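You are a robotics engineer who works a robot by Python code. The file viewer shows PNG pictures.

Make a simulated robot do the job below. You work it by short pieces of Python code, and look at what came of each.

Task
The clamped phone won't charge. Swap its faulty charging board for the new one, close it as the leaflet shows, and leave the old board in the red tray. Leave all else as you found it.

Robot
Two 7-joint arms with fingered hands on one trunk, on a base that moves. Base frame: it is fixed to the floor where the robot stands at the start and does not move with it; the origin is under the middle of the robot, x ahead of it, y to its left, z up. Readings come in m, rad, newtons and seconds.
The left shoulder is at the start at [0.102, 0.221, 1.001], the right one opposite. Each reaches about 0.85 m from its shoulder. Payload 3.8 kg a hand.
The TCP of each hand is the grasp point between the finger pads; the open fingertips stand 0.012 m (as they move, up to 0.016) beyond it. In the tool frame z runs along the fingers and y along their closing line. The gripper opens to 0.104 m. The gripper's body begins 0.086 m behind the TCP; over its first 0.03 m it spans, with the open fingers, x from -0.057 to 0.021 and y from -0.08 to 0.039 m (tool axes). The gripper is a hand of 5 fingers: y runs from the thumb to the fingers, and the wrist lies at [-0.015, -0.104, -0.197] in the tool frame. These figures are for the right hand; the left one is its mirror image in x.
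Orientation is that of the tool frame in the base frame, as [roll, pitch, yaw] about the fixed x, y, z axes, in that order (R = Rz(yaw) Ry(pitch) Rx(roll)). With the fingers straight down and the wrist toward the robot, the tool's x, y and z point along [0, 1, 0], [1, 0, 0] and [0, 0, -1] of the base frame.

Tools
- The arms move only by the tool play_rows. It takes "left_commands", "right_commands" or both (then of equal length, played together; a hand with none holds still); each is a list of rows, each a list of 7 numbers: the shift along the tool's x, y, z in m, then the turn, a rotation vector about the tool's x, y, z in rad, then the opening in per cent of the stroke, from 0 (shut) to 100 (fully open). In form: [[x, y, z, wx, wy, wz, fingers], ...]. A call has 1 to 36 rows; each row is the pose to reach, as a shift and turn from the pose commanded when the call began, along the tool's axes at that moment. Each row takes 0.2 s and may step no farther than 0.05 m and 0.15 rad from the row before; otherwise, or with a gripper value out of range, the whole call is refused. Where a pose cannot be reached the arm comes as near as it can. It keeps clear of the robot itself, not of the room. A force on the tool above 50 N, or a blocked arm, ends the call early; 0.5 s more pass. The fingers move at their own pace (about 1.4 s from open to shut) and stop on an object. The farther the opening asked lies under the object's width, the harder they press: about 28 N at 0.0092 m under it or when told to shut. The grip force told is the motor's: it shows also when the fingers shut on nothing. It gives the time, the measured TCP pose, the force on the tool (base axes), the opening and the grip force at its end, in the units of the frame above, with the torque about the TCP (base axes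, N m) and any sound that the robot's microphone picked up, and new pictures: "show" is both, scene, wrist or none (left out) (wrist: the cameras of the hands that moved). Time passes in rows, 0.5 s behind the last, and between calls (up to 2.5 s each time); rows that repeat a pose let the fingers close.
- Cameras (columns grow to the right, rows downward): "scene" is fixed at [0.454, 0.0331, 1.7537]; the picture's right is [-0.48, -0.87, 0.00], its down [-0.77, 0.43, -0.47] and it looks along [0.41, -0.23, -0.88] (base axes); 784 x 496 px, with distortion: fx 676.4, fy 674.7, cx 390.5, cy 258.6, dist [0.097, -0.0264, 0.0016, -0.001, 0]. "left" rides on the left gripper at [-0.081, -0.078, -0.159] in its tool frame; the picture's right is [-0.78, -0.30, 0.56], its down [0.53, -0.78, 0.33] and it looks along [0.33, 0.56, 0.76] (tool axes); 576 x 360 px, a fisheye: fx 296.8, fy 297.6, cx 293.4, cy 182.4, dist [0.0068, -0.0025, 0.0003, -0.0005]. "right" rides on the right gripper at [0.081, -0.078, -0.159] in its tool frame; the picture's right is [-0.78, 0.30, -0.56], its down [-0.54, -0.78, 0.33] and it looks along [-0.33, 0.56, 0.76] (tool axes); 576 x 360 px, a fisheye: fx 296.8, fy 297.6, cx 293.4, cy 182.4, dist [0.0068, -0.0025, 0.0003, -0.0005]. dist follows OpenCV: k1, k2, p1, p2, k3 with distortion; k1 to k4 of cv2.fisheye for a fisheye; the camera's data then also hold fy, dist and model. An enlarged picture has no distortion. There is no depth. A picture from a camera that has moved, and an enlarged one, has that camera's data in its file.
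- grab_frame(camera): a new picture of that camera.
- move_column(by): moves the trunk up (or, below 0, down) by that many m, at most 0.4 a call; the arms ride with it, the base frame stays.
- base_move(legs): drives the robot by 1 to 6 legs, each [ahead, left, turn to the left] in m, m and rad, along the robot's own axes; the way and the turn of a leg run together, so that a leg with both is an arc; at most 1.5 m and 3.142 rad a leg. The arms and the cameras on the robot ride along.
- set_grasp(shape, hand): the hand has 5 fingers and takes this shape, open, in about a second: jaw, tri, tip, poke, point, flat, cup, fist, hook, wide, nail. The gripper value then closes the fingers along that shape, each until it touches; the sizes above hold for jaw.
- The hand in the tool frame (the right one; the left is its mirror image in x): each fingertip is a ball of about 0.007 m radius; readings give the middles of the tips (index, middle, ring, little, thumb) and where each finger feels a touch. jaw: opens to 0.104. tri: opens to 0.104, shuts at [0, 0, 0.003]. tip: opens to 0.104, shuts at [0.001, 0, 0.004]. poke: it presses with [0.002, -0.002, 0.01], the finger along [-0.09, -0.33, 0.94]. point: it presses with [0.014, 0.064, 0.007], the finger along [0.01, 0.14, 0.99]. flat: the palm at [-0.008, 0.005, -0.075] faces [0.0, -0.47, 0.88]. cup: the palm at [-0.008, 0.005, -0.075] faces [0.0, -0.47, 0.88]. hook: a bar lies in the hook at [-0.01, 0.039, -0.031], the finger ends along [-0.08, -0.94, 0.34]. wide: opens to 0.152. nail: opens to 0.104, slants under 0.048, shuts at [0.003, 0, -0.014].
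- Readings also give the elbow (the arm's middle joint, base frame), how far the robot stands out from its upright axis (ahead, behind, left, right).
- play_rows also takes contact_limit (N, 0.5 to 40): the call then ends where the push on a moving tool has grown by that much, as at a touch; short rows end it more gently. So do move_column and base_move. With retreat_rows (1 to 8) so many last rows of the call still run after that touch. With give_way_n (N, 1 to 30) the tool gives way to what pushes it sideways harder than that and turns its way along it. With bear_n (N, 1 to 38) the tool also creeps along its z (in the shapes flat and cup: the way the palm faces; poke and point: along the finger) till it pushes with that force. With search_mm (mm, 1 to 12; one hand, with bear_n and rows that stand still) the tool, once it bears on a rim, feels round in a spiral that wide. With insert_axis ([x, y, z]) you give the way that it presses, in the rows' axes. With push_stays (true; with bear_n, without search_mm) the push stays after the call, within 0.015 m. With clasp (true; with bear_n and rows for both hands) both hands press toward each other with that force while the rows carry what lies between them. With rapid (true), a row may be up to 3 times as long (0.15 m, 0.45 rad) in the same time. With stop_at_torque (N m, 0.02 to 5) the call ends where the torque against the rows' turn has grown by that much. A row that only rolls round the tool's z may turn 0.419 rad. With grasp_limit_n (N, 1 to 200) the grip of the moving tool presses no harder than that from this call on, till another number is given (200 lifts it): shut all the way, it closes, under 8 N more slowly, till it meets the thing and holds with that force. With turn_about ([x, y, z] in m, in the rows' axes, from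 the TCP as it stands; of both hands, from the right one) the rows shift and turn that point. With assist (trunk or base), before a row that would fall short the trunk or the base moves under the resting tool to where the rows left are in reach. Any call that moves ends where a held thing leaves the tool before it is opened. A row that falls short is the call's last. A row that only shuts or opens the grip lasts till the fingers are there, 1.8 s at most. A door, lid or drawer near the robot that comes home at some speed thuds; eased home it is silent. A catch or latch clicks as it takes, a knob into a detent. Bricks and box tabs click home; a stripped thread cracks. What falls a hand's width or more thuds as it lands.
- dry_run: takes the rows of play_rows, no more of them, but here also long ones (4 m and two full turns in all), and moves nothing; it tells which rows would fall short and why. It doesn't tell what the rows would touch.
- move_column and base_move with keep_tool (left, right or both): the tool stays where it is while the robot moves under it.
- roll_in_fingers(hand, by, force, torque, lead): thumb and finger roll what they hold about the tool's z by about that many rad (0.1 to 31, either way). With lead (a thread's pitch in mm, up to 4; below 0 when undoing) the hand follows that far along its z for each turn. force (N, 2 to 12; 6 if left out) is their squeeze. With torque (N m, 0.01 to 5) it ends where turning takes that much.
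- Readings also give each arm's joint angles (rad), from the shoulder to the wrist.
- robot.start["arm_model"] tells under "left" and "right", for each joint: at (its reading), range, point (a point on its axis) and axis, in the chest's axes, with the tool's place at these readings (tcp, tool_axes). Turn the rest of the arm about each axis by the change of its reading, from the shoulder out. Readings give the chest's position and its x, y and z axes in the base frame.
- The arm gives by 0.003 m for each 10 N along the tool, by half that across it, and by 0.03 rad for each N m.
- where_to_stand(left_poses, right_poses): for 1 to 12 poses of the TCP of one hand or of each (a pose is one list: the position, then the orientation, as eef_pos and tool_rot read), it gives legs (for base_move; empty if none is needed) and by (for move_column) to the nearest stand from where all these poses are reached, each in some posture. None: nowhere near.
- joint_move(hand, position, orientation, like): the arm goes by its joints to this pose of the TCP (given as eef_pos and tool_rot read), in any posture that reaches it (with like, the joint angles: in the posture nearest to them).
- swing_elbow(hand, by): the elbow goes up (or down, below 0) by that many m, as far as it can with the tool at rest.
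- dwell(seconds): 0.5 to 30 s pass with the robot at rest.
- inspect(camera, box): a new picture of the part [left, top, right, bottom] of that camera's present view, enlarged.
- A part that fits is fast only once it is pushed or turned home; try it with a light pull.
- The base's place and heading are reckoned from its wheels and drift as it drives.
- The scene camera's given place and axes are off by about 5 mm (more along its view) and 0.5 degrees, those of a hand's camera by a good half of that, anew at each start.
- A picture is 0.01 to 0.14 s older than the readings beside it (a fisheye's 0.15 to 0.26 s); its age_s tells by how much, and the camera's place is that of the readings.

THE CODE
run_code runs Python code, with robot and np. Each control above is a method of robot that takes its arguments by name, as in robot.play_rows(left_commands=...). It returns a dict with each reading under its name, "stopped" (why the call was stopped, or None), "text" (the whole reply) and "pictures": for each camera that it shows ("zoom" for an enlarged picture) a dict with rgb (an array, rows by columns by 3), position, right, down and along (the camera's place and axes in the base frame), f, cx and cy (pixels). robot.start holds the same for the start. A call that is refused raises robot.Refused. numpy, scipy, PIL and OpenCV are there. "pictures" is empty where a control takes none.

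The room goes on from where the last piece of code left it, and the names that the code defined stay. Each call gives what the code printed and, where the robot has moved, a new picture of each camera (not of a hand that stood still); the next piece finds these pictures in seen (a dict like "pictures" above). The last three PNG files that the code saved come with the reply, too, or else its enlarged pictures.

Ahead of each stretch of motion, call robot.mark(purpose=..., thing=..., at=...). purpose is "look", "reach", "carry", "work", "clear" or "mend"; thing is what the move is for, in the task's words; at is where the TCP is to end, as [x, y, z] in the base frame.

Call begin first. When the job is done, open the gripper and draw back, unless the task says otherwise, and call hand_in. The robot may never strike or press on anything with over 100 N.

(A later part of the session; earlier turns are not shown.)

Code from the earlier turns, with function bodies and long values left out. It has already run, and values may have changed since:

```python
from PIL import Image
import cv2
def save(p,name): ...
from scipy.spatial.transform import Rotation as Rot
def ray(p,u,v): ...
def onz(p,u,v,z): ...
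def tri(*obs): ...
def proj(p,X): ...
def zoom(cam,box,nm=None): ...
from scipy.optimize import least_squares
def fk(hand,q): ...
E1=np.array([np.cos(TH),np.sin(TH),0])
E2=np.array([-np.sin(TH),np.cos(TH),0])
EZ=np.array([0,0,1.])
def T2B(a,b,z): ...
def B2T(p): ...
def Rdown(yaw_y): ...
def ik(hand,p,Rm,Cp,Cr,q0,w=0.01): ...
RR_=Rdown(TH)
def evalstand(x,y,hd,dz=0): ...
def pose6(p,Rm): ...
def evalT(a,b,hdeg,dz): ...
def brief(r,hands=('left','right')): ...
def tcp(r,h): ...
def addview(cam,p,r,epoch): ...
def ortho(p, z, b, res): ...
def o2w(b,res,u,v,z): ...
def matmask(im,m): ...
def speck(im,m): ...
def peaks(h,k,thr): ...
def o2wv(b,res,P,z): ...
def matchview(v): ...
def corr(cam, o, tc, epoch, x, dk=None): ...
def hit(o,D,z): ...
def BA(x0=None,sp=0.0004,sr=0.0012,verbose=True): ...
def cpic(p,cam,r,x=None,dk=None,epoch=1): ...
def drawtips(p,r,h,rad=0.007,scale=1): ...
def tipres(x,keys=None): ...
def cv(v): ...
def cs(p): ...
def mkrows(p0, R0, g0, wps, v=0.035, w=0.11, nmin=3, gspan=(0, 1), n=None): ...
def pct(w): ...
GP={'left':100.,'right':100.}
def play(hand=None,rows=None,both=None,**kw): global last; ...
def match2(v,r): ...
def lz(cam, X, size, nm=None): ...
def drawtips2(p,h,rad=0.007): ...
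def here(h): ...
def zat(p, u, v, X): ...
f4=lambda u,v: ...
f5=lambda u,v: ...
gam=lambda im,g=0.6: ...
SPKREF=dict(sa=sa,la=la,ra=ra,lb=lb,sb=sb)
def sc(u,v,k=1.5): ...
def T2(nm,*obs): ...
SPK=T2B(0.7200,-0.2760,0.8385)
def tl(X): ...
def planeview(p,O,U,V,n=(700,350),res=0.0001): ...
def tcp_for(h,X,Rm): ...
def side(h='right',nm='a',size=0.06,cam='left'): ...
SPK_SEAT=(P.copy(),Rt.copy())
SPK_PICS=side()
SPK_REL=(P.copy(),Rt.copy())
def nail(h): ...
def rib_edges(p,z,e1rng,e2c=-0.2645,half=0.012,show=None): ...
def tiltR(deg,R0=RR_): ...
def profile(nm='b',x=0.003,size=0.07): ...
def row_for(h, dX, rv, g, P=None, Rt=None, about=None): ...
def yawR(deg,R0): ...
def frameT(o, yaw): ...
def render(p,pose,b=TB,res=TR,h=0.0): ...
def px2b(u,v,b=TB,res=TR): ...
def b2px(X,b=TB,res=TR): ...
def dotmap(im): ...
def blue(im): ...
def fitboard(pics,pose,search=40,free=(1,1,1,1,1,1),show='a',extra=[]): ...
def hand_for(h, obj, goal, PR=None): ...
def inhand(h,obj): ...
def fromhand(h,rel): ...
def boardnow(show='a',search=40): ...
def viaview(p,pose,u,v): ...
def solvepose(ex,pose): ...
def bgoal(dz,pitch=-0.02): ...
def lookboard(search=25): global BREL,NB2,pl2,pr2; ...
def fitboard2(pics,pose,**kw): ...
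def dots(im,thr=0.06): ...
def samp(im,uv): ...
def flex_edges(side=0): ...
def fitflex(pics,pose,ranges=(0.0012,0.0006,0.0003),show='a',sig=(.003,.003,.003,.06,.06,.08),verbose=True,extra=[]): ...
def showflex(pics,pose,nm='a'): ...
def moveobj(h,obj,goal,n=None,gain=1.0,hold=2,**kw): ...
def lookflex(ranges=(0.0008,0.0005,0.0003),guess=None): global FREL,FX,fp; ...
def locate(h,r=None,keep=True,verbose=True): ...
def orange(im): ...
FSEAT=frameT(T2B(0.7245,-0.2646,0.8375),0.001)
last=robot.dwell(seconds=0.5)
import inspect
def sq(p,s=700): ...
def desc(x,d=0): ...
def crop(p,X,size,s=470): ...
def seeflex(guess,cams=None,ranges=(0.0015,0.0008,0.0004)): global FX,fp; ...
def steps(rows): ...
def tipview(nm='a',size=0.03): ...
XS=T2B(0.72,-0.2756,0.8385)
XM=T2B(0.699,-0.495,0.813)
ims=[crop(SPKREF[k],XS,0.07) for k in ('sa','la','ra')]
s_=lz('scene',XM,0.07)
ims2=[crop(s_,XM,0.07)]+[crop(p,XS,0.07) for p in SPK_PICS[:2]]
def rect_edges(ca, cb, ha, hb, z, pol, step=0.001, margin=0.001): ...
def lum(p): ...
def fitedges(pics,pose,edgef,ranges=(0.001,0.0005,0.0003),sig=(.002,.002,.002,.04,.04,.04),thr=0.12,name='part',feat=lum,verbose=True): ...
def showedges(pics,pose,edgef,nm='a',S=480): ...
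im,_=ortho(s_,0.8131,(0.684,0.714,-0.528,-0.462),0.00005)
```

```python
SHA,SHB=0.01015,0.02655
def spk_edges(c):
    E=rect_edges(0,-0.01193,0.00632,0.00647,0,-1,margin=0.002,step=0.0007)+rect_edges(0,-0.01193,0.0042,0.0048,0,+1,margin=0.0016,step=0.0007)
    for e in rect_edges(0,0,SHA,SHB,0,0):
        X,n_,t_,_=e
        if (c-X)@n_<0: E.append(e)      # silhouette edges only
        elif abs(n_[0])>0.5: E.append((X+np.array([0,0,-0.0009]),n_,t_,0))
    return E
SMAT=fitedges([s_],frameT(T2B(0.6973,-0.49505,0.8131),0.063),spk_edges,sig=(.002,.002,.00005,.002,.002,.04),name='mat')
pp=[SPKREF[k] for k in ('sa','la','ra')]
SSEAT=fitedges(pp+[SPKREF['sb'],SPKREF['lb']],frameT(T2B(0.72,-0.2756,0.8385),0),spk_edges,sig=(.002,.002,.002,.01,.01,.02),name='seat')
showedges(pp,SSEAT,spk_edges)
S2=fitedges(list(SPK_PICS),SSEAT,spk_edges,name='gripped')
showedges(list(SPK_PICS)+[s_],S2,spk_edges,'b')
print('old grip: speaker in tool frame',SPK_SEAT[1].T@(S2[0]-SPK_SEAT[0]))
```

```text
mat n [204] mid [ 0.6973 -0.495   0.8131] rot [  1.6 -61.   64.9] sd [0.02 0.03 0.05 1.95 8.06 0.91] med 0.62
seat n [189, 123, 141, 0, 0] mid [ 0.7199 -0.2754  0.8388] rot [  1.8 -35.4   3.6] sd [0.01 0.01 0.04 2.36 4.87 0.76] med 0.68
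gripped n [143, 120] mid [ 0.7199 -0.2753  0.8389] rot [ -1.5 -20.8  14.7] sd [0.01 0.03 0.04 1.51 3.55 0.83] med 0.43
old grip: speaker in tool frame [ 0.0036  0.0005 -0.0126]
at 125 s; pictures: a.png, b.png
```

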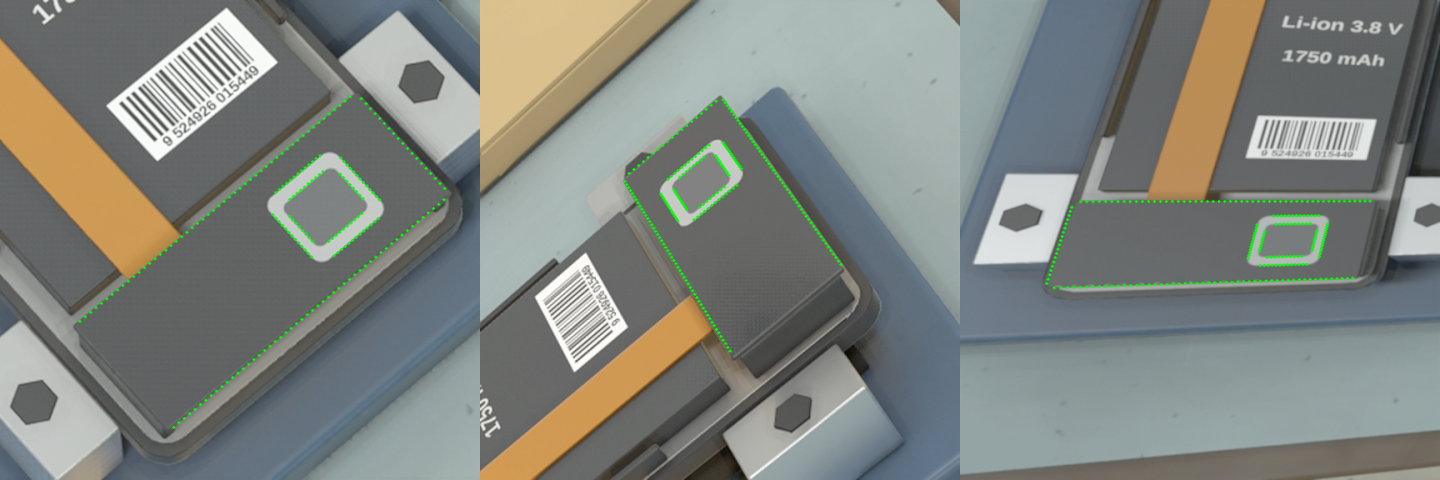

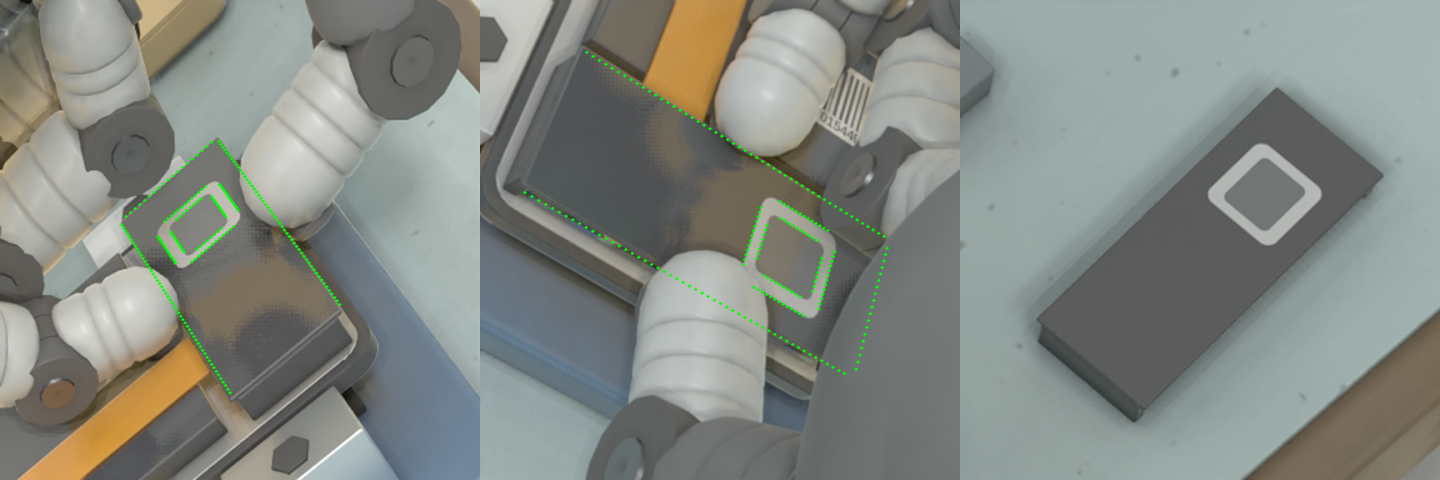

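```python
for SHA in (0.0101,0.01005,0.0100):
    print(SHA)
    m=fitedges([s_],frameT(T2B(0.6973,-0.49505,0.8131),0.063),spk_edges,sig=(.002,.002,.00005,.04,.04,.04),name='mat')
    q=fitedges(pp,frameT(T2B(0.72,-0.2756,0.8385),0),spk_edges,sig=(.002,.002,.002,.04,.04,.02),name='seat')
    S2=fitedges(list(SPK_PICS),q,spk_edges,name='gripped')
```

```text
0.0101
mat n [204] mid [ 0.6973 -0.495   0.8131] rot [  3.8 -92.4  65.5] sd [ 0.02  0.06  0.05  6.46 16.91  1.47] med 0.82
seat n [177, 126, 137] mid [ 0.7199 -0.2754  0.8388] rot [  1.4 -31.6   7.3] sd [0.01 0.01 0.04 2.41 5.38 0.76] med 0.7
gripped n [138, 112] mid [ 0.7199 -0.2754  0.8388] rot [ -2.1 -15.3  16.9] sd [0.01 0.03 0.03 1.7  3.61 0.93] med 0.42
0.01005
mat n [181] mid [ 0.6972 -0.4949  0.8131] rot [-10.3 -21.5  69.6] sd [0.02 0.04 0.05 3.07 6.89 1.17] med 0.44
seat n [162, 124, 126] mid [ 0.7199 -0.2754  0.8388] rot [ -0.1 -25.4  10.2] sd [0.01 0.01 0.03 2.06 4.94 0.87] med 0.64
gripped n [138, 103] mid [ 0.7198 -0.2754  0.8388] rot [ -1.6 -14.6  18.7] sd [0.01 0.03 0.03 1.71 3.76 1.  ] med 0.44
0.01
mat n [162] mid [ 0.6972 -0.4949  0.8131] rot [-11.1 -18.7  71.4] sd [0.02 0.04 0.05 2.96 6.24 1.24] med 0.31
seat n [149, 128, 118] mid [ 0.7198 -0.2754  0.8388] rot [ -0.6 -20.6  13.4] sd [0.01 0.01 0.03 1.98 5.28 1.  ] med 0.65
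gripped n [139, 101] mid [ 0.7198 -0.2754  0.8388] rot [ -2.  -16.1  19.8] sd [0.01 0.03 0.03 1.64 3.53 1.01] med 0.4
at 125 s; pictures: none, as the robot has not moved
```

```python
SHA=0.01005
SSEAT=frameT(T2B(0.7199,-0.2754,0.8388),0.001); SMAT=frameT(T2B(0.6973,-0.4950,0.8131),0.063)
Pr,Rr=locate('right')
Rg=Rot.from_rotvec(0.063*EZ).as_matrix()@RR_
SG=SMAT[0]-Rg@np.array([0.0030,0.0,-0.0126]); print(B2T(SG))
rr=mkrows(Pr,Rr,GP['right'],[(Pr+0.035*EZ,Rr,0),(SG+0.065*EZ+0.01*E2,Rg,0),(SG+0.012*EZ,Rg,pct(0.026))],gspan=(0.15,0.8),v=0.03); rr+=[rr[-1]]*2
print(steps(rr)); print(robot.dry_run(right_commands=rr)['text'])
```

```text
locate right TCP [ 0.7653 -0.2639  0.8426] -reading [-0.8 -0.5  2.4] rot [ -1.3   3.3 -15.8]
[ 0.6975 -0.498   0.8005]
(array([0.006, 0.015, 0.022, 0.024, 0.024, 0.024, 0.024, 0.024, 0.024, 0.024, 0.024, 0.022, 0.015, 0.005, 0.   , 0.   ]), array([0.   , 0.003, 0.007, 0.008, 0.008, 0.008, 0.008, 0.008, 0.008, 0.008, 0.007, 0.004, 0.001, 0.   , 0.   , 0.   ]))
every row is in reach
right fingertips at the last pose, as now bent (base frame): [[0.83, -0.316, 0.805], [0.79, -0.337, 0.852], [0.792, -0.354, 0.859], [0.795, -0.366, 0.866], [0.753, -0.339, 0.806]]
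at 125 s; pictures: scene, 1330_zoom.png, 1331_zoom.png, 1332_zoom.png
```

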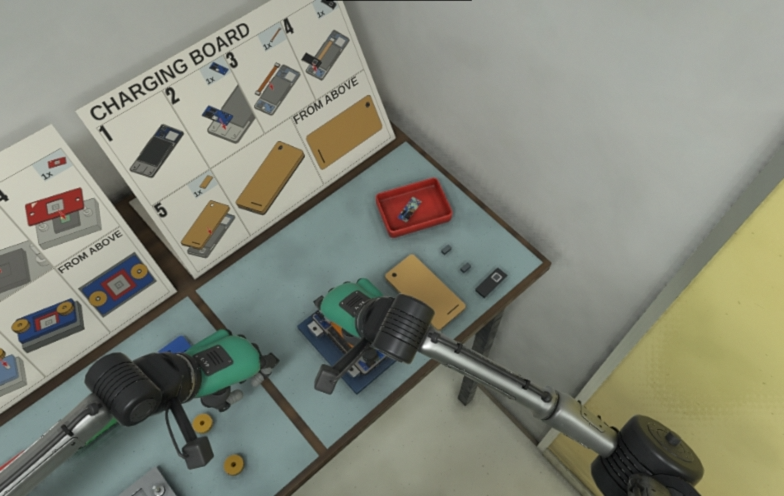

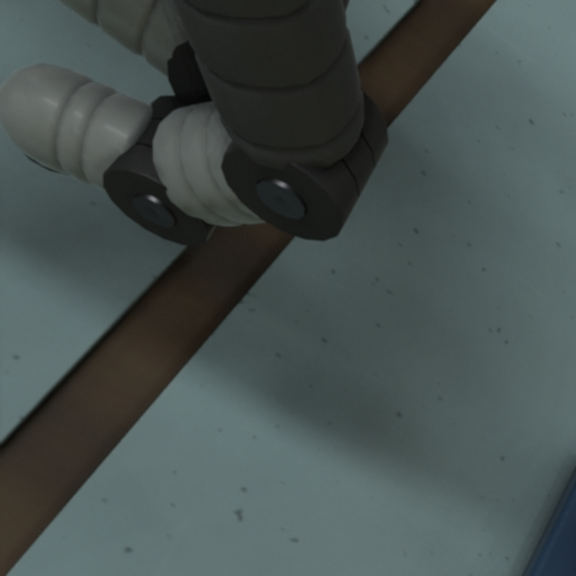

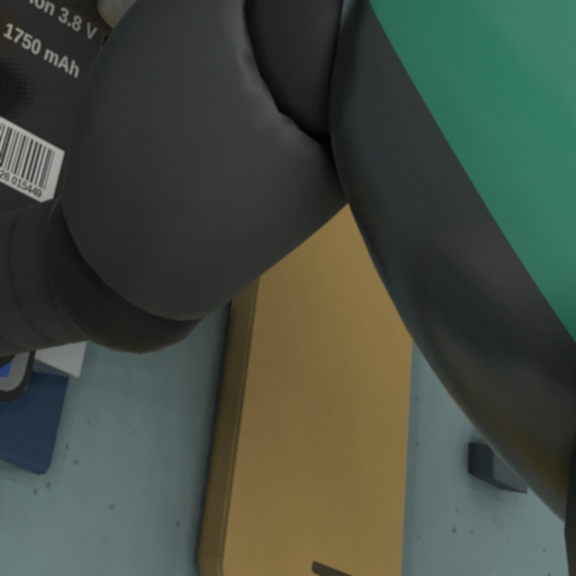

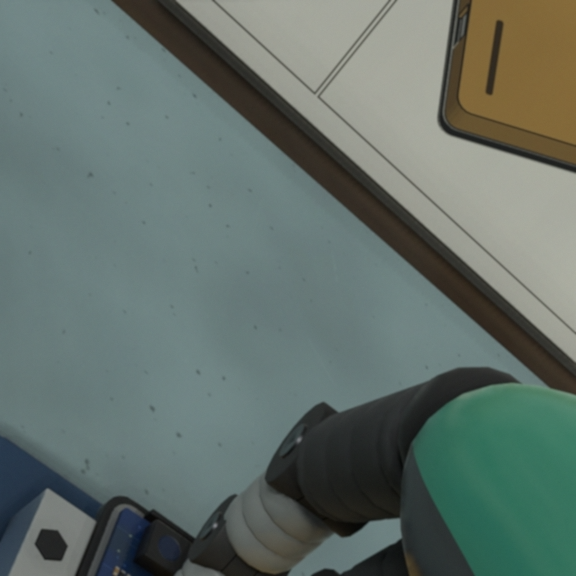

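```python
q=np.array(last['right_joint angles']); Cp=np.array(last['chest position']); Cr=np.array(last['chest axes']).T
for r in rr[::2]:
    q,e,pts,m=ik('right',Pr+Rr@np.array(r[:3]),Rr@Rot.from_rotvec(r[3:6]).as_matrix(),Cp,Cr,q)
print('elbow',B2T(pts[3]),'wrist',B2T(pts[5]),e,m)
assert B2T(pts[3])[1]>-0.51
rr=mkrows(Pr,Rr,GP['right'],[(Pr+0.04*EZ,Rr,0),(SG+0.07*EZ+0.01*E2,Rg,0),(SG+0.017*EZ,Rg,pct(0.026))],gspan=(0.15,0.75),v=0.03); rr+=[rr[-1]]*2
robot.mark(purpose="reach",thing="speaker",at=[float(x) for x in SG])
play('right',rr,show='none')
locate('right'); print('nail',B2T(nail('right')))
seeflex(FSEAT,cams=[('left',0.0,0.03),('left',0.08,0.03),('scene',0.0,0.04),('scene',0.08,0.04)])
a=lz('right',SMAT[0]+0.003*EZ,0.07); b=lz('scene',SMAT[0]+0.003*EZ,0.07); c=lz('left',SMAT[0]+0.003*EZ,0.06)
showedges([a,b,c],SMAT,spk_edges,'b')
```

```text
elbow [ 0.2724 -0.4565  0.9798] wrist [ 0.5942 -0.5196  1.0097] 1.2684811010423516e-06 0.7593311349843852
stopped: None t 128.1
right T [ 0.6967 -0.4959  0.8082] B [0.7904, -0.3265, 0.8082] rot [3.14, -0.006, 1.853] F [0.8, 0.1, 0.3] M [-0.02, -0.01, -0.01] w 0.0268 gf 0.0 elb [ 0.2691 -0.4568  0.9833]
TEXT: ["right joints allow a turn about the tool's z of: [1.92, -2.793]"]
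locate right TCP [ 0.697 -0.496  0.81 ] -reading [ 0.3 -0.1  1.8] rot [ 3.6 -3.9 56.8]
nail [ 0.6956 -0.4933  0.8194]
locate left TCP [ 0.7947 -0.112   0.8501] -reading [ 0.3 -0.8  1.7] rot [-1.1 -3.9  0.7]
flex n [[79, 53], [82, 32], [52, 53], [51, 44]] near [ 0.7245 -0.2643  0.8376] far [ 0.8046 -0.2648  0.8376] rot [33.5 -0.6 -6.4] sd [0.01 0.02 0.03 1.7  0.56 0.42] med 0.33
  errN [-0.04  0.31  0.1 ] errF [-0.04 -0.29  0.14]
at 128 s; pictures: scene, right, a.png, b.png
```

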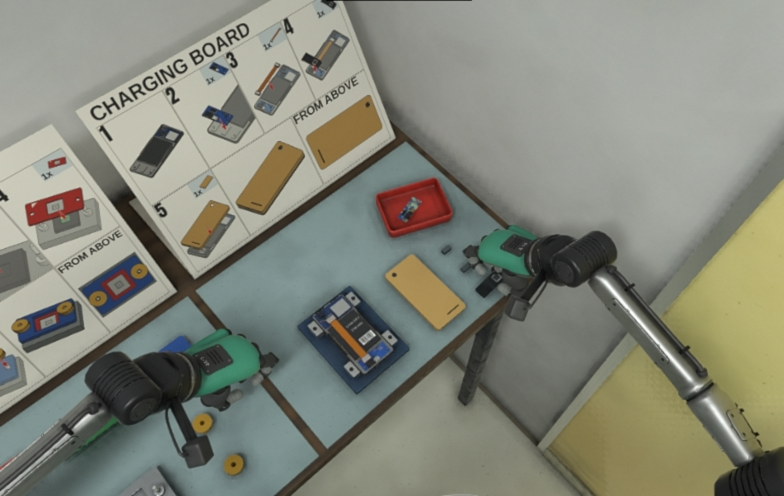

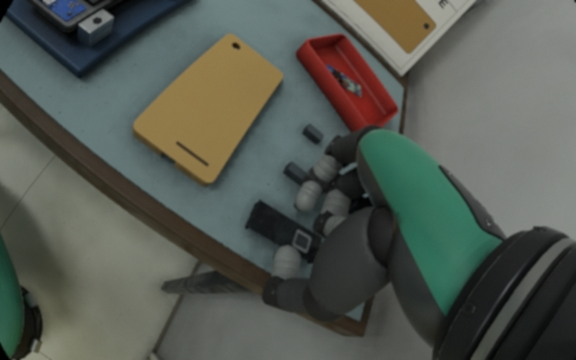

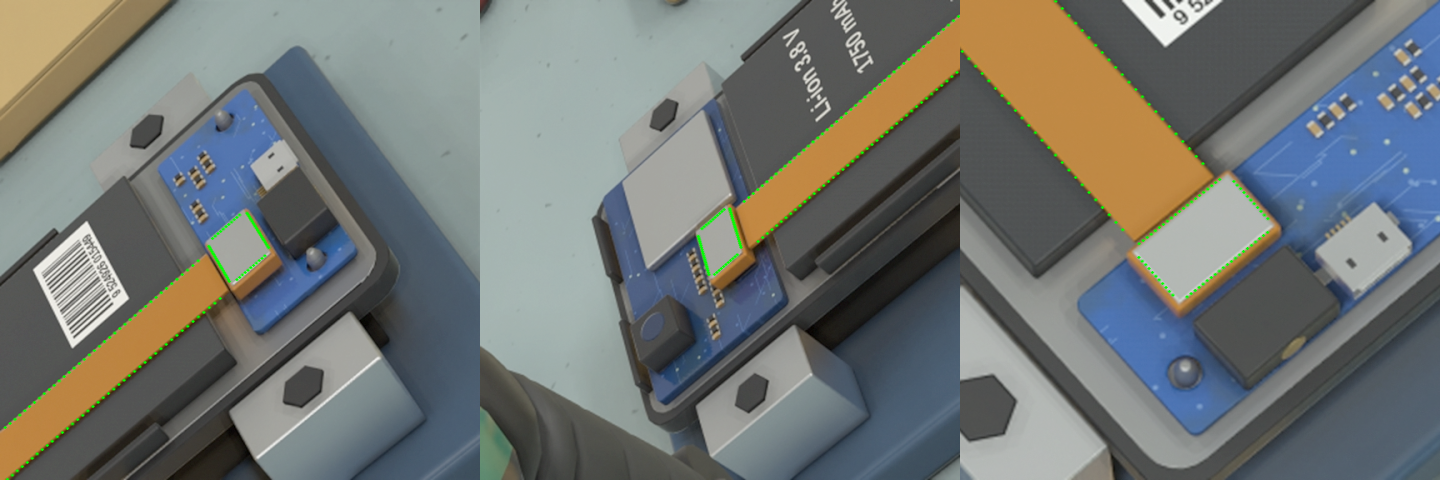

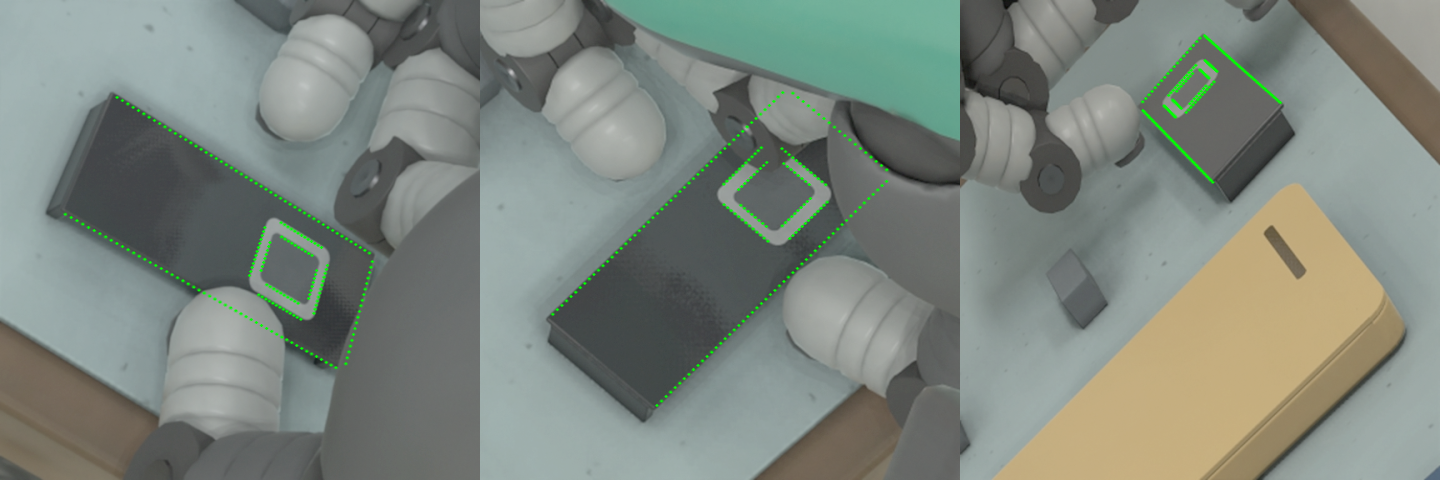

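```python
Xk=T2B(0.732,-0.492,0.825)
a=lz('right',Xk,0.06); b=lz('scene',Xk,0.06); c=lz('left',Xk,0.04)
ims=[]
for p in (a,b,c):
    im=p['rgb']; print(im.shape); ims.append(gam(im,0.6))
Image.fromarray(np.hstack([ims[0],ims[2]])).save('a.png'); Image.fromarray(ims[1]).save('b.png')
print(last['right_fingertips'])
```

```text
(576, 576, 3)
(501, 784, 3)
(576, 576, 3)
[[0.0019, 0.0198, -0.0136], [-0.0093, -0.0037, -0.047], [-0.0256, -0.0071, -0.0561], [-0.0369, -0.0084, -0.0611], [0.002, -0.0215, -0.0152]]
at 128 s; pictures: a.png, b.png
```

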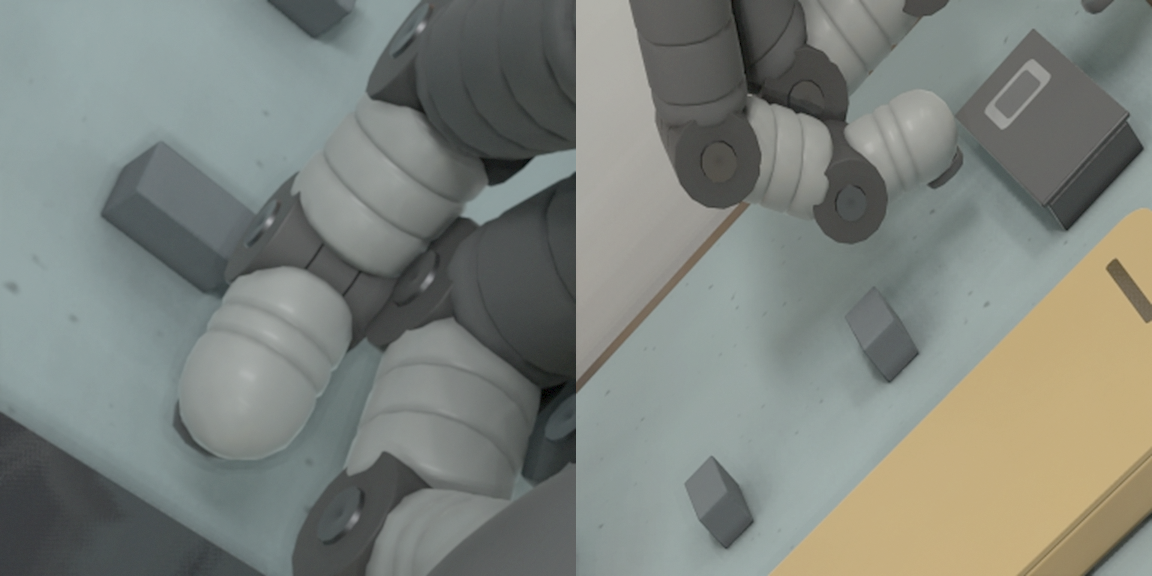

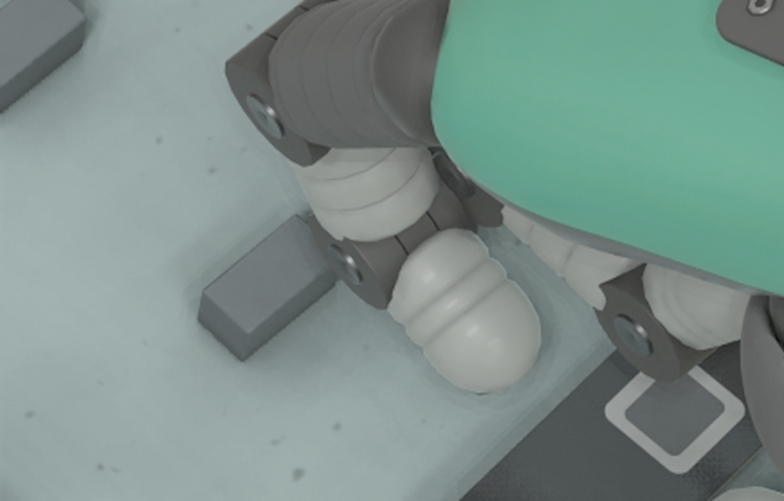

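```python
X,e=tri((a,262,222),(b,345,262),(c,851-576,203)); print('DIP axle (left face)',B2T(X),e, 'disc r', 37/c['f']*np.linalg.norm(X-c['position']))
X2,e=tri((a,410,30),(b,265,115),(c,718-576,161)); print('PIP',B2T(X2),e)
X3,e=tri((a,248,390),(b,482,337),(c,920-576,130)); print('ball',B2T(X3),e,38/c['f']*np.linalg.norm(X3-c['position']))
X4,e=tri((a,178,420),(c,962-576,157)); print('nail tip',B2T(X4),e)
for uv in [(200,290),(298,215),(237,323)]: print(B2T(onz(b,*uv,0.8143)))
```

```text
DIP axle (left face) [ 0.7327 -0.4842  0.8301] [0.0001, 0.0001, 0.0001] disc r 0.008337703246447
PIP [ 0.746  -0.4813  0.8514] [0.0001, 0.0001, 0.0001]
ball [ 0.7159 -0.4906  0.8277] [0.0005, 0.0004, 0.0002] 0.008675940351963797
nail tip [ 0.7128 -0.4884  0.8204] [0.0004, 0.0004]
[ 0.7463 -0.4757  0.8143]
[ 0.7458 -0.4915  0.8143]
[ 0.7402 -0.4759  0.8143]
at 128 s; pictures: none, as the robot has not moved
```

```python
Pr,Rr=here('right')
dX=T2B(0.6970,-0.4985,0.8000)-Pr; rv=Rot.from_matrix(Rg@Rr.T).as_rotvec()
rows=[row_for('right',dX*t,rv*t,GP['right'],about=Pr) for t in (0.2,0.55,0.85,1,1,1)]
play('right',rows,show='none',contact_limit=3)
Pr,Rr=locate('right'); locate('left',keep=False,verbose=False); print('speaker in tool',Rr.T@(SMAT[0]-Pr))
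a=lz('right',SMAT[0]+0.003*EZ,0.06); b=lz('scene',SMAT[0]+0.003*EZ,0.06); c=lz('left',SMAT[0]+0.003*EZ,0.04)
showedges([a,b,c],SMAT,spk_edges,'b')
```

```text
stopped: None t 129.5
right T [ 0.6981 -0.4992  0.7977] B [0.7925, -0.3294, 0.7977] rot [-3.138, 0.002, 1.862] F [-0.1, 0.6, -0.5] M [-0.03, -0.02, 0.03] w 0.0268 gf 0.2 elb [ 0.2736 -0.4593  0.9803]
TEXT: ["right joints allow a turn about the tool's z of: [1.92, -2.618]"]
locate right TCP [ 0.6985 -0.499   0.8001] -reading [0.4 0.3 2.4] rot [-2.4  2.9 65.5]
speaker in tool [ 0.004 -0.001 -0.013]
Traceback (most recent call last):
  File "code119", line 6, in <module>
    a=lz('right',SMAT[0]+0.003*EZ,0.06); b=lz('scene',SMAT[0]+0.003*EZ,0.06); c=lz('left',SMAT[0]+0.003*EZ,0.04)
                                                                                ~~^^^^^^^^^^^^^^^^^^^^^^^^^^^^^^
  File "code21", line 63, in lz
    return cf(zoom(cam,[max(0,u-s),max(0,v-s),min(W,u+s),min(H,v+s)],nm))
              ~~~~^^^^^^^^^^^^^^^^^^^^^^^^^^^^^^^^^^^^^^^^^^^^^^^^^^^^^^
  File "code4", line 34, in zoom
    p=robot.inspect(camera=cam,box=[int(round(b)) for b in box])['pictures']['zoom']
      ~~~~~~~~~~~~~^^^^^^^^^^^^^^^^^^^^^^^^^^^^^^^^^^^^^^^^^^^^^
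Refused: -1 is not a number from 0 to 360
at 130 s; pictures: scene, right, 1387_zoom.png, 1390_zoom.png, 1392_zoom.png
```

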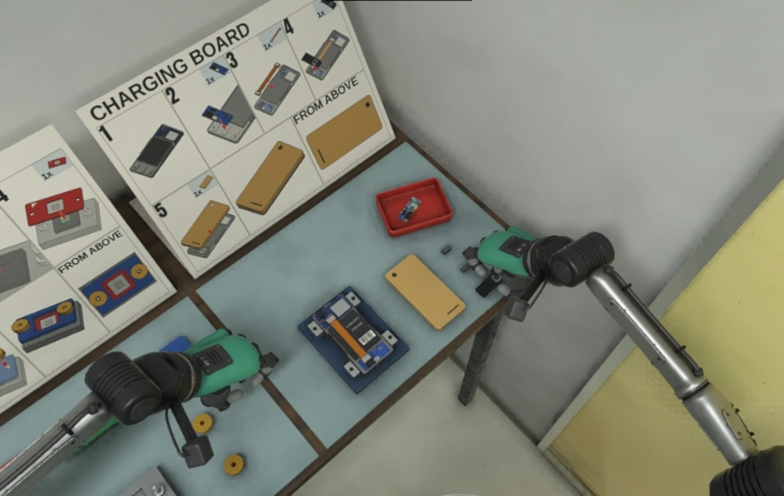

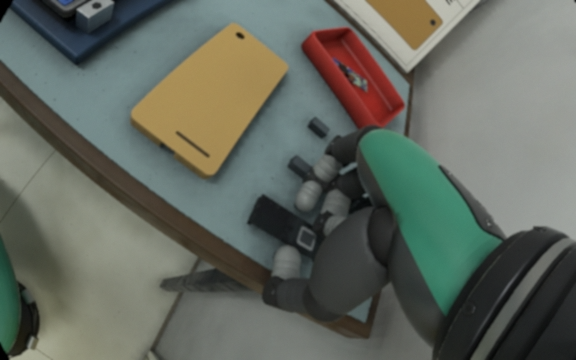

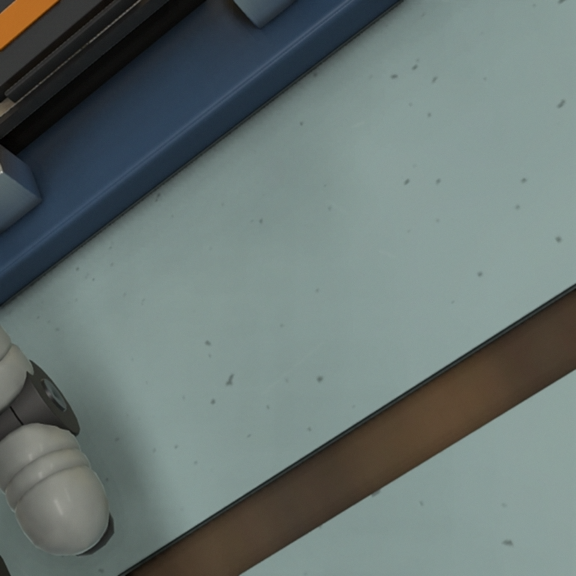

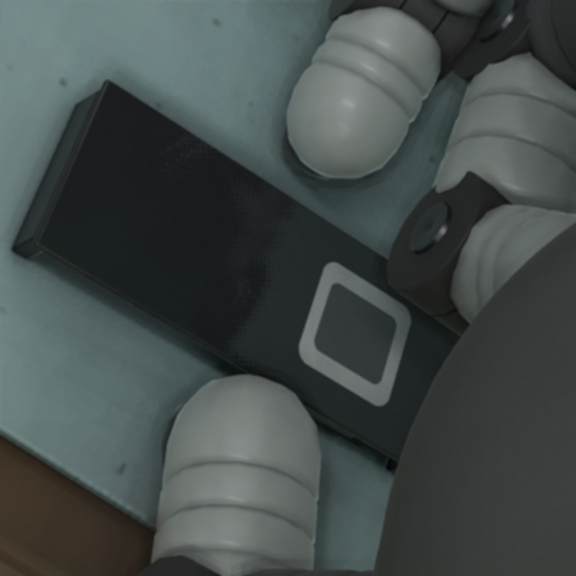

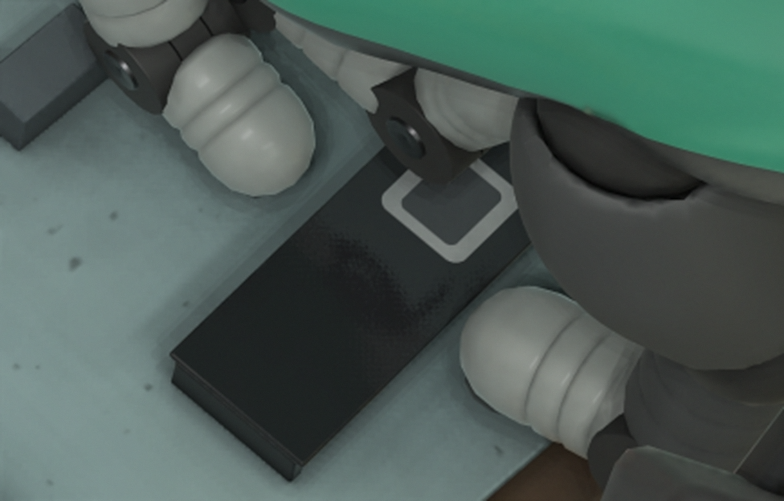

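```python
rows=[[0,0,0,0,0,0,0]]*4
play('right',rows,grasp_limit_n=6,show='none')
print(last['right_touch'])
def seespk(guess,cams=(('right',0.07),('scene',0.07)),ranges=(0.0015,0.0008,0.0004,0.0003),sig=(.002,.002,.002,.05,.05,.05),goal=None):
    global SX,sp
    locate('right')
    if any(c=='left' for c,_ in cams): locate('left',keep=False,verbose=False)
    g=guess() if callable(guess) else guess
    sp=[lz(c,g[0],s) for c,s in cams]
    SX=fitedges(sp,g,spk_edges,ranges=ranges,sig=sig,name='speaker'); showedges(sp,SX,spk_edges)
    print('  in tool',np.round(inhand('right',SX)[0]*1000,2))
    if goal is not None: print('  err',np.round(B2T(SX[0]-goal[0])*1000,2))
seespk((SMAT[0]+0.0003*E1,SMAT[1]))
```

```text
stopped: None t 131.1
right T [ 0.6982 -0.4994  0.7984] B [0.7926, -0.3295, 0.7984] rot [-3.14, 0.002, 1.862] F [0.2, -0.1, 1.2] M [0.02, -0.03, -0.03] w 0.0149 gf 4.8 elb [ 0.2736 -0.4593  0.9803]
TEXT: ["right joints allow a turn about the tool's z of: [1.92, -2.618]"]
[[0.0018, 0.0101, -0.0099], None, None, None, [0.004, -0.0113, -0.0089]]
locate right TCP [ 0.6984 -0.4989  0.8009] -reading [0.2 0.5 2.5] rot [-2.9  2.4 65.4]
speaker n [122, 100] mid [ 0.6972 -0.4944  0.8134] rot [-10.3  -7.2  58.6] sd [0.03 0.05 0.08 2.79 5.02 1.4 ] med 0.37
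  in tool [  4.54  -0.93 -12.53]
at 131 s; pictures: scene, right, a.png
```

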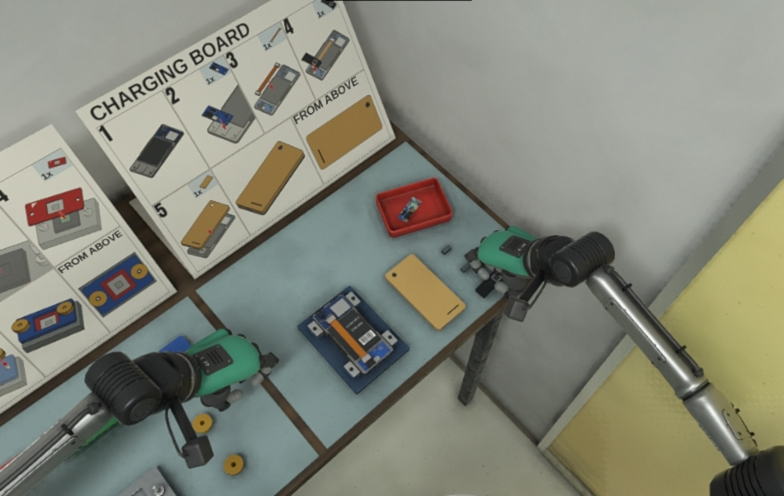

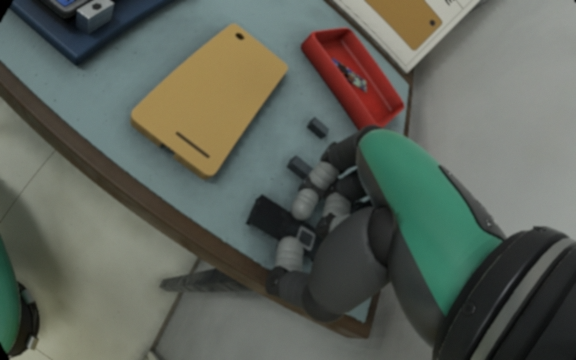

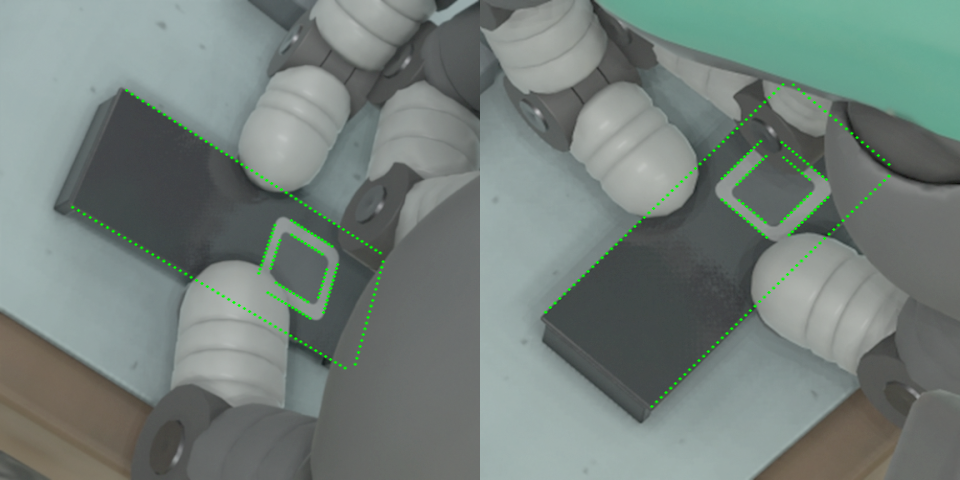

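```python
SX=(SX[0],frameT(SX[0],0.061)[1]); SREL=inhand('right',SX)
Pr,Rr=here('right')
goal=(SSEAT[0]+0.0095*EZ,SSEAT[1]); Pg,Rgo=hand_for('right',SX,goal)
rr=mkrows(Pr,Rr,0,[(Pr+0.055*EZ,Rr,0),(Pg+0.032*EZ-0.01*E2,Rgo,0),(Pg,Rgo,0)],v=0.022); rr+=[rr[-1]]*2
print(steps(rr)); print([np.round(B2T(Pr+Rr@np.array(r[:3])),3).tolist() for r in rr])
robot.mark(purpose="carry",thing="speaker",at=[float(x) for x in Pg-0.0085*EZ])
play('right',rr,show='none')
seespk(lambda:fromhand('right',SREL),cams=(('right',0.07),('scene',0.07),('left',0.05)),ranges=(0.002,0.001,0.0005,0.0003),goal=SSEAT)
```

```text
(array([0.004, 0.01 , 0.015, 0.018, 0.019, 0.019, 0.019, 0.019, 0.019, 0.019, 0.019, 0.019, 0.019, 0.018, 0.015, 0.01 , 0.003, 0.   , 0.   ]), array([0.   , 0.   , 0.002, 0.004, 0.005, 0.005, 0.005, 0.005, 0.005, 0.005, 0.005, 0.005, 0.005, 0.004, 0.003, 0.001, 0.   , 0.   , 0.   ]))
[[0.698, -0.499, 0.804], [0.699, -0.497, 0.814], [0.699, -0.491, 0.828], [0.701, -0.478, 0.84], [0.702, -0.462, 0.849], [0.704, -0.445, 0.855], [0.706, -0.427, 0.858], [0.708, -0.408, 0.861], [0.71, -0.39, 0.862], [0.712, -0.371, 0.863], [0.714, -0.353, 0.863], [0.716, -0.335, 0.862], [0.718, -0.316, 0.859], [0.719, -0.299, 0.854], [0.72, -0.287, 0.846], [0.721, -0.281, 0.839], [0.721, -0.28, 0.836], [0.721, -0.28, 0.836], [0.721, -0.28, 0.836]]
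stopped: None t 135.0
right T [ 0.7202 -0.2815  0.8352] B [0.7651, -0.1123, 0.8352] rot [-3.139, -0.005, 1.804] F [-0.1, 0.5, -0.1] M [0.01, 0.01, 0.01] w 0.0128 gf 5.6 elb [ 0.3245 -0.4187  0.9322]
TEXT: ["right joints allow a turn about the tool's z of: [1.047, -3.665]"]
locate right TCP [ 0.7191 -0.283   0.8363] -reading [-1.1 -1.5  1.1] rot [3.5 1.  7.2]
speaker n [98, 26, 128] mid [ 0.7181 -0.2786  0.8479] rot [ -4.1  -9.4 -11.5] sd [0.01 0.02 0.03 1.38 2.96 0.82] med 0.38
  in tool [  4.45  -0.99 -11.63]
  err [-1.79 -3.21  9.15]
at 135 s; pictures: scene, right, a.png
```

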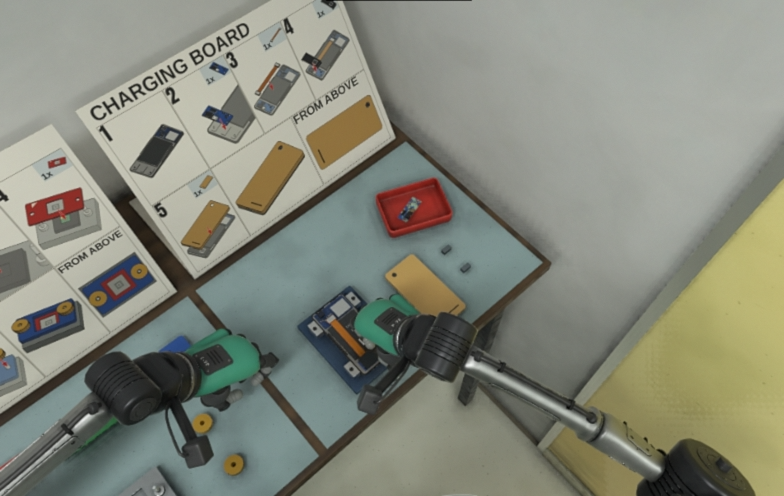

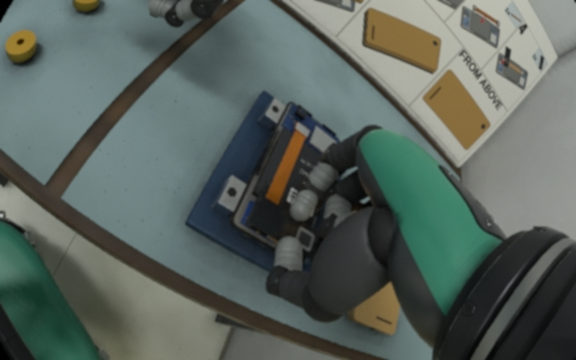

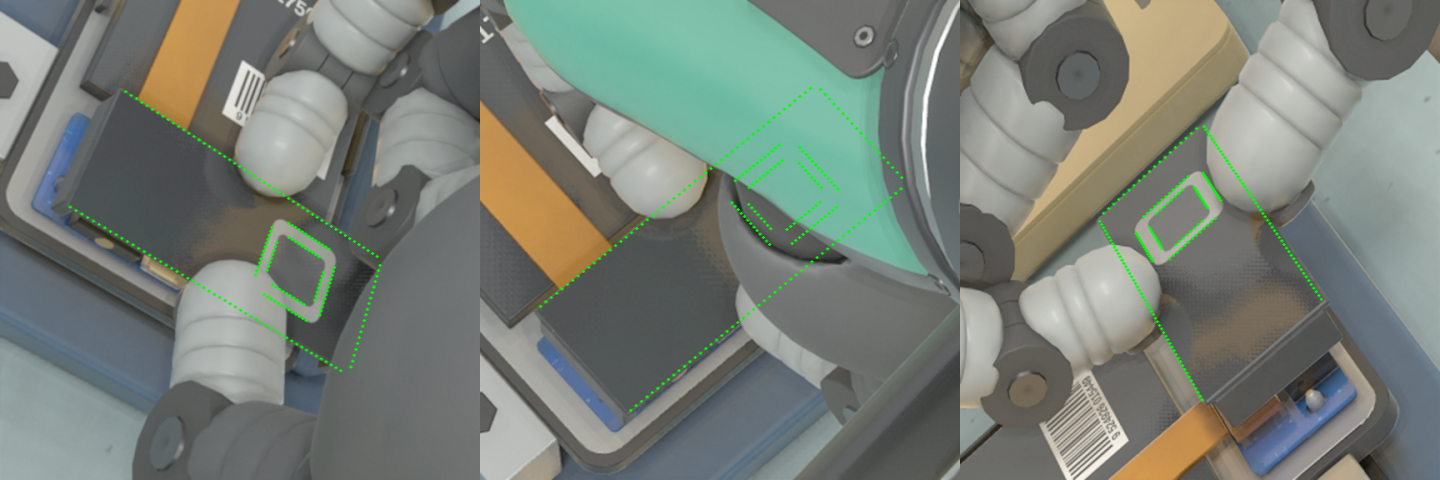

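```python
def spk_far(c): return [e for e in rect_edges(0,0,SHA,SHB,0,0) if e[1][0]>0.5]+[e for e in spk_edges(c)[:0]]
for nm,pics,g in (('ref3',pp,SSEAT),('refgrip',list(SPK_PICS),SSEAT),('now',[sp[0],sp[2]],(SX[0],frameT(SX[0],-0.012)[1])),('now3',sp,(SX[0],frameT(SX[0],-0.012)[1]))):
    fitedges(pics,g,spk_far,ranges=(0.0008,0.0004,0.0003),sig=(.002,.00002,.00002,.0005,.0005,.05),name=nm+' far edge')
o1,_=ortho(sp[0],SX[0][2],(0.704,0.734,-0.312,-0.246),0.00005); o2,_=ortho(SPK_PICS[1],0.8388,(0.704,0.734,-0.312,-0.246),0.00005)
Image.fromarray(gam(np.vstack([o1,o2]),0.55)).save('a.png')
```

```text
ref3 far edge n [50, 18, 49] mid [ 0.7208 -0.2754  0.8369] rot [0.  0.  0.4] sd [0.04 0.02 0.14 0.5  0.5  0.68] med 0.28
refgrip far edge n [20, 29] mid [ 0.7203 -0.2754  0.839 ] rot [-0.1 -0.   1.4] sd [0.03 0.02 0.07 0.51 0.5  0.9 ] med 0.28
now far edge n [18, 26] mid [ 0.7183 -0.2786  0.8479] rot [-0.1  0.1 -3.2] sd [0.02 0.02 0.05 0.51 0.51 0.98] med 0.32
now3 far edge n [19, 16, 26] mid [ 0.7183 -0.2786  0.8479] rot [-0.   0.1 -3.7] sd [0.02 0.02 0.03 0.5  0.51 0.95] med 0.37
at 135 s; pictures: a.png
```

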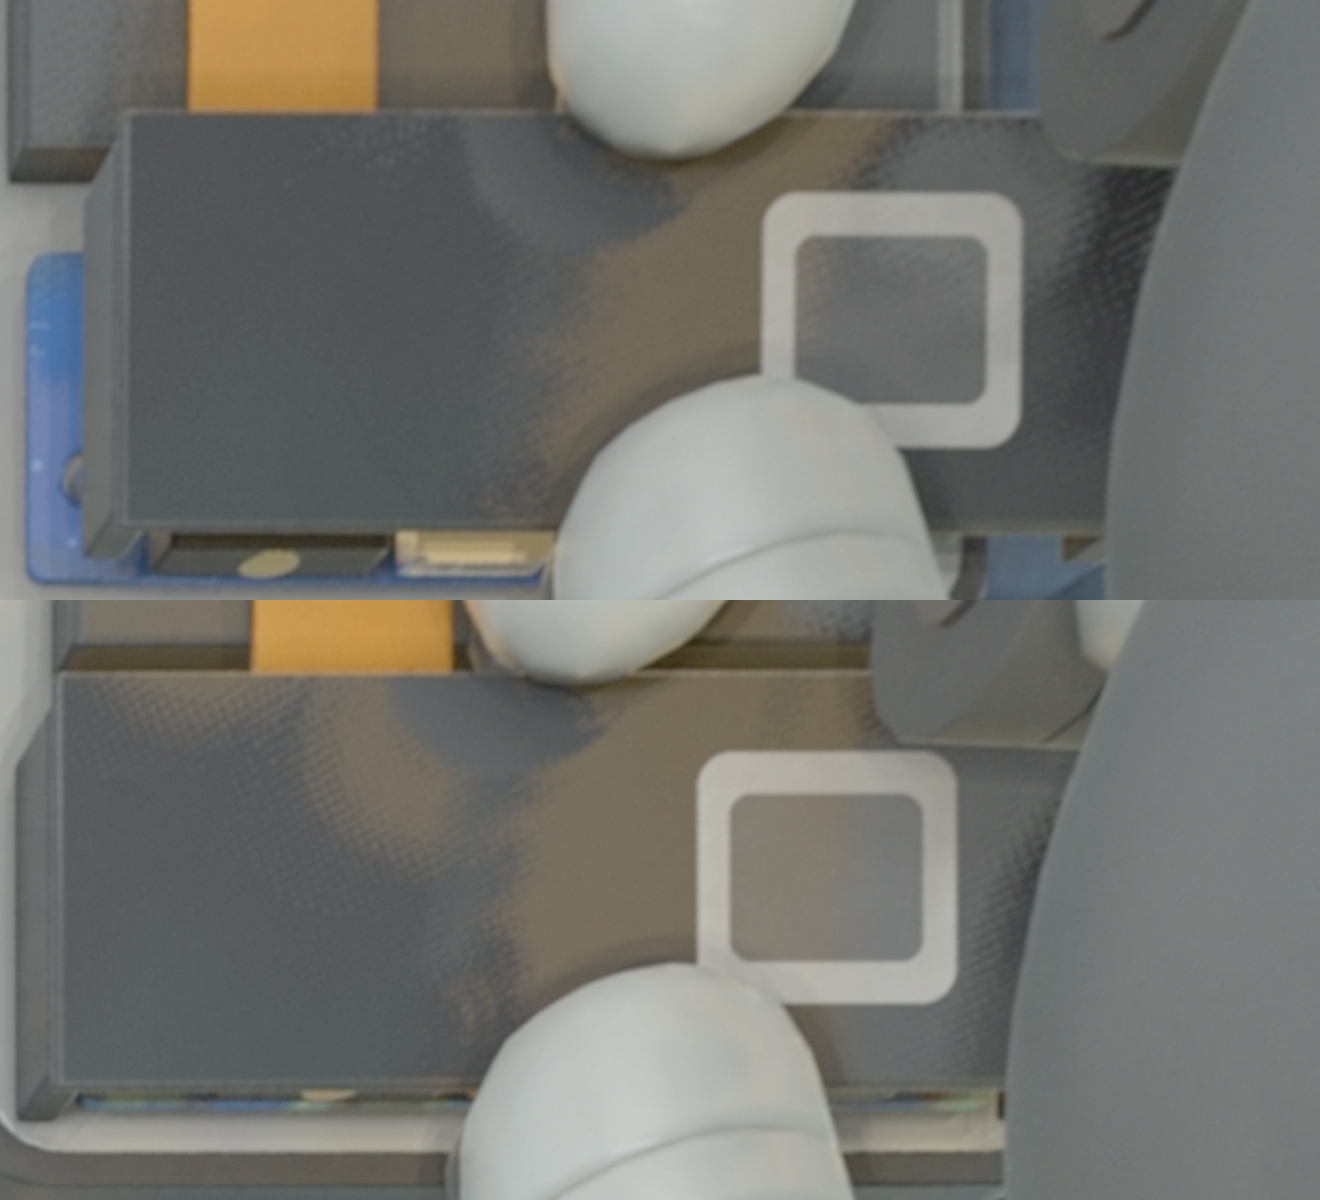

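```python
SX=(SX[0]-0.0001*E1,frameT(SX[0],-0.004)[1]); SREL=inhand('right',SX)
Pr,Rr=here('right')
dX=SSEAT[0]+0.0035*EZ-SX[0]; rv=0.004*EZ
lat=dX-dX[2]*EZ
rows=[row_for('right',lat*a+dX[2]*EZ*b,rv*a,0,about=SX[0]) for a,b in ((0.4,0.1),(0.85,0.45),(1,0.85),(1,1),(1,1),(1,1))]
play('right',rows,show='none')
def spkortho():
    o1,_=ortho(sp[0],SX[0][2],(0.704,0.734,-0.312,-0.246),0.00005); o2,_=ortho(SPK_PICS[1],0.8388,(0.704,0.734,-0.312,-0.246),0.00005)
    Image.fromarray(gam(np.vstack([o1,o2]),0.55)).save('b.png')
seespk(lambda:fromhand('right',SREL),cams=(('right',0.07),('scene',0.07),('left',0.05)),ranges=(0.001,0.0005,0.0003),goal=SSEAT); spkortho()
```

```text
stopped: None t 136.3
right T [ 0.7216 -0.2779  0.8278] B [0.7656, -0.1085, 0.8278] rot [-3.139, -0.005, 1.804] F [1.0, 0.2, 0.3] M [0.01, 0.02, 0.0] w 0.0128 gf 5.0 elb [ 0.3266 -0.4167  0.93  ]
TEXT: ["right joints allow a turn about the tool's z of: [1.047, -3.665]"]
locate right TCP [ 0.7209 -0.2788  0.83  ] -reading [-0.6 -0.8  2.2] rot [4.2 1.1 7.7]
speaker n [104, 6, 134] mid [ 0.7198 -0.2745  0.8416] rot [  5.8 -22.3  12. ] sd [0.01 0.03 0.04 1.54 3.07 0.9 ] med 0.41
  in tool [  4.31  -1.12 -11.58]
  err [-0.11  0.9   2.76]
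at 136 s; pictures: scene, right, a.png, b.png
```

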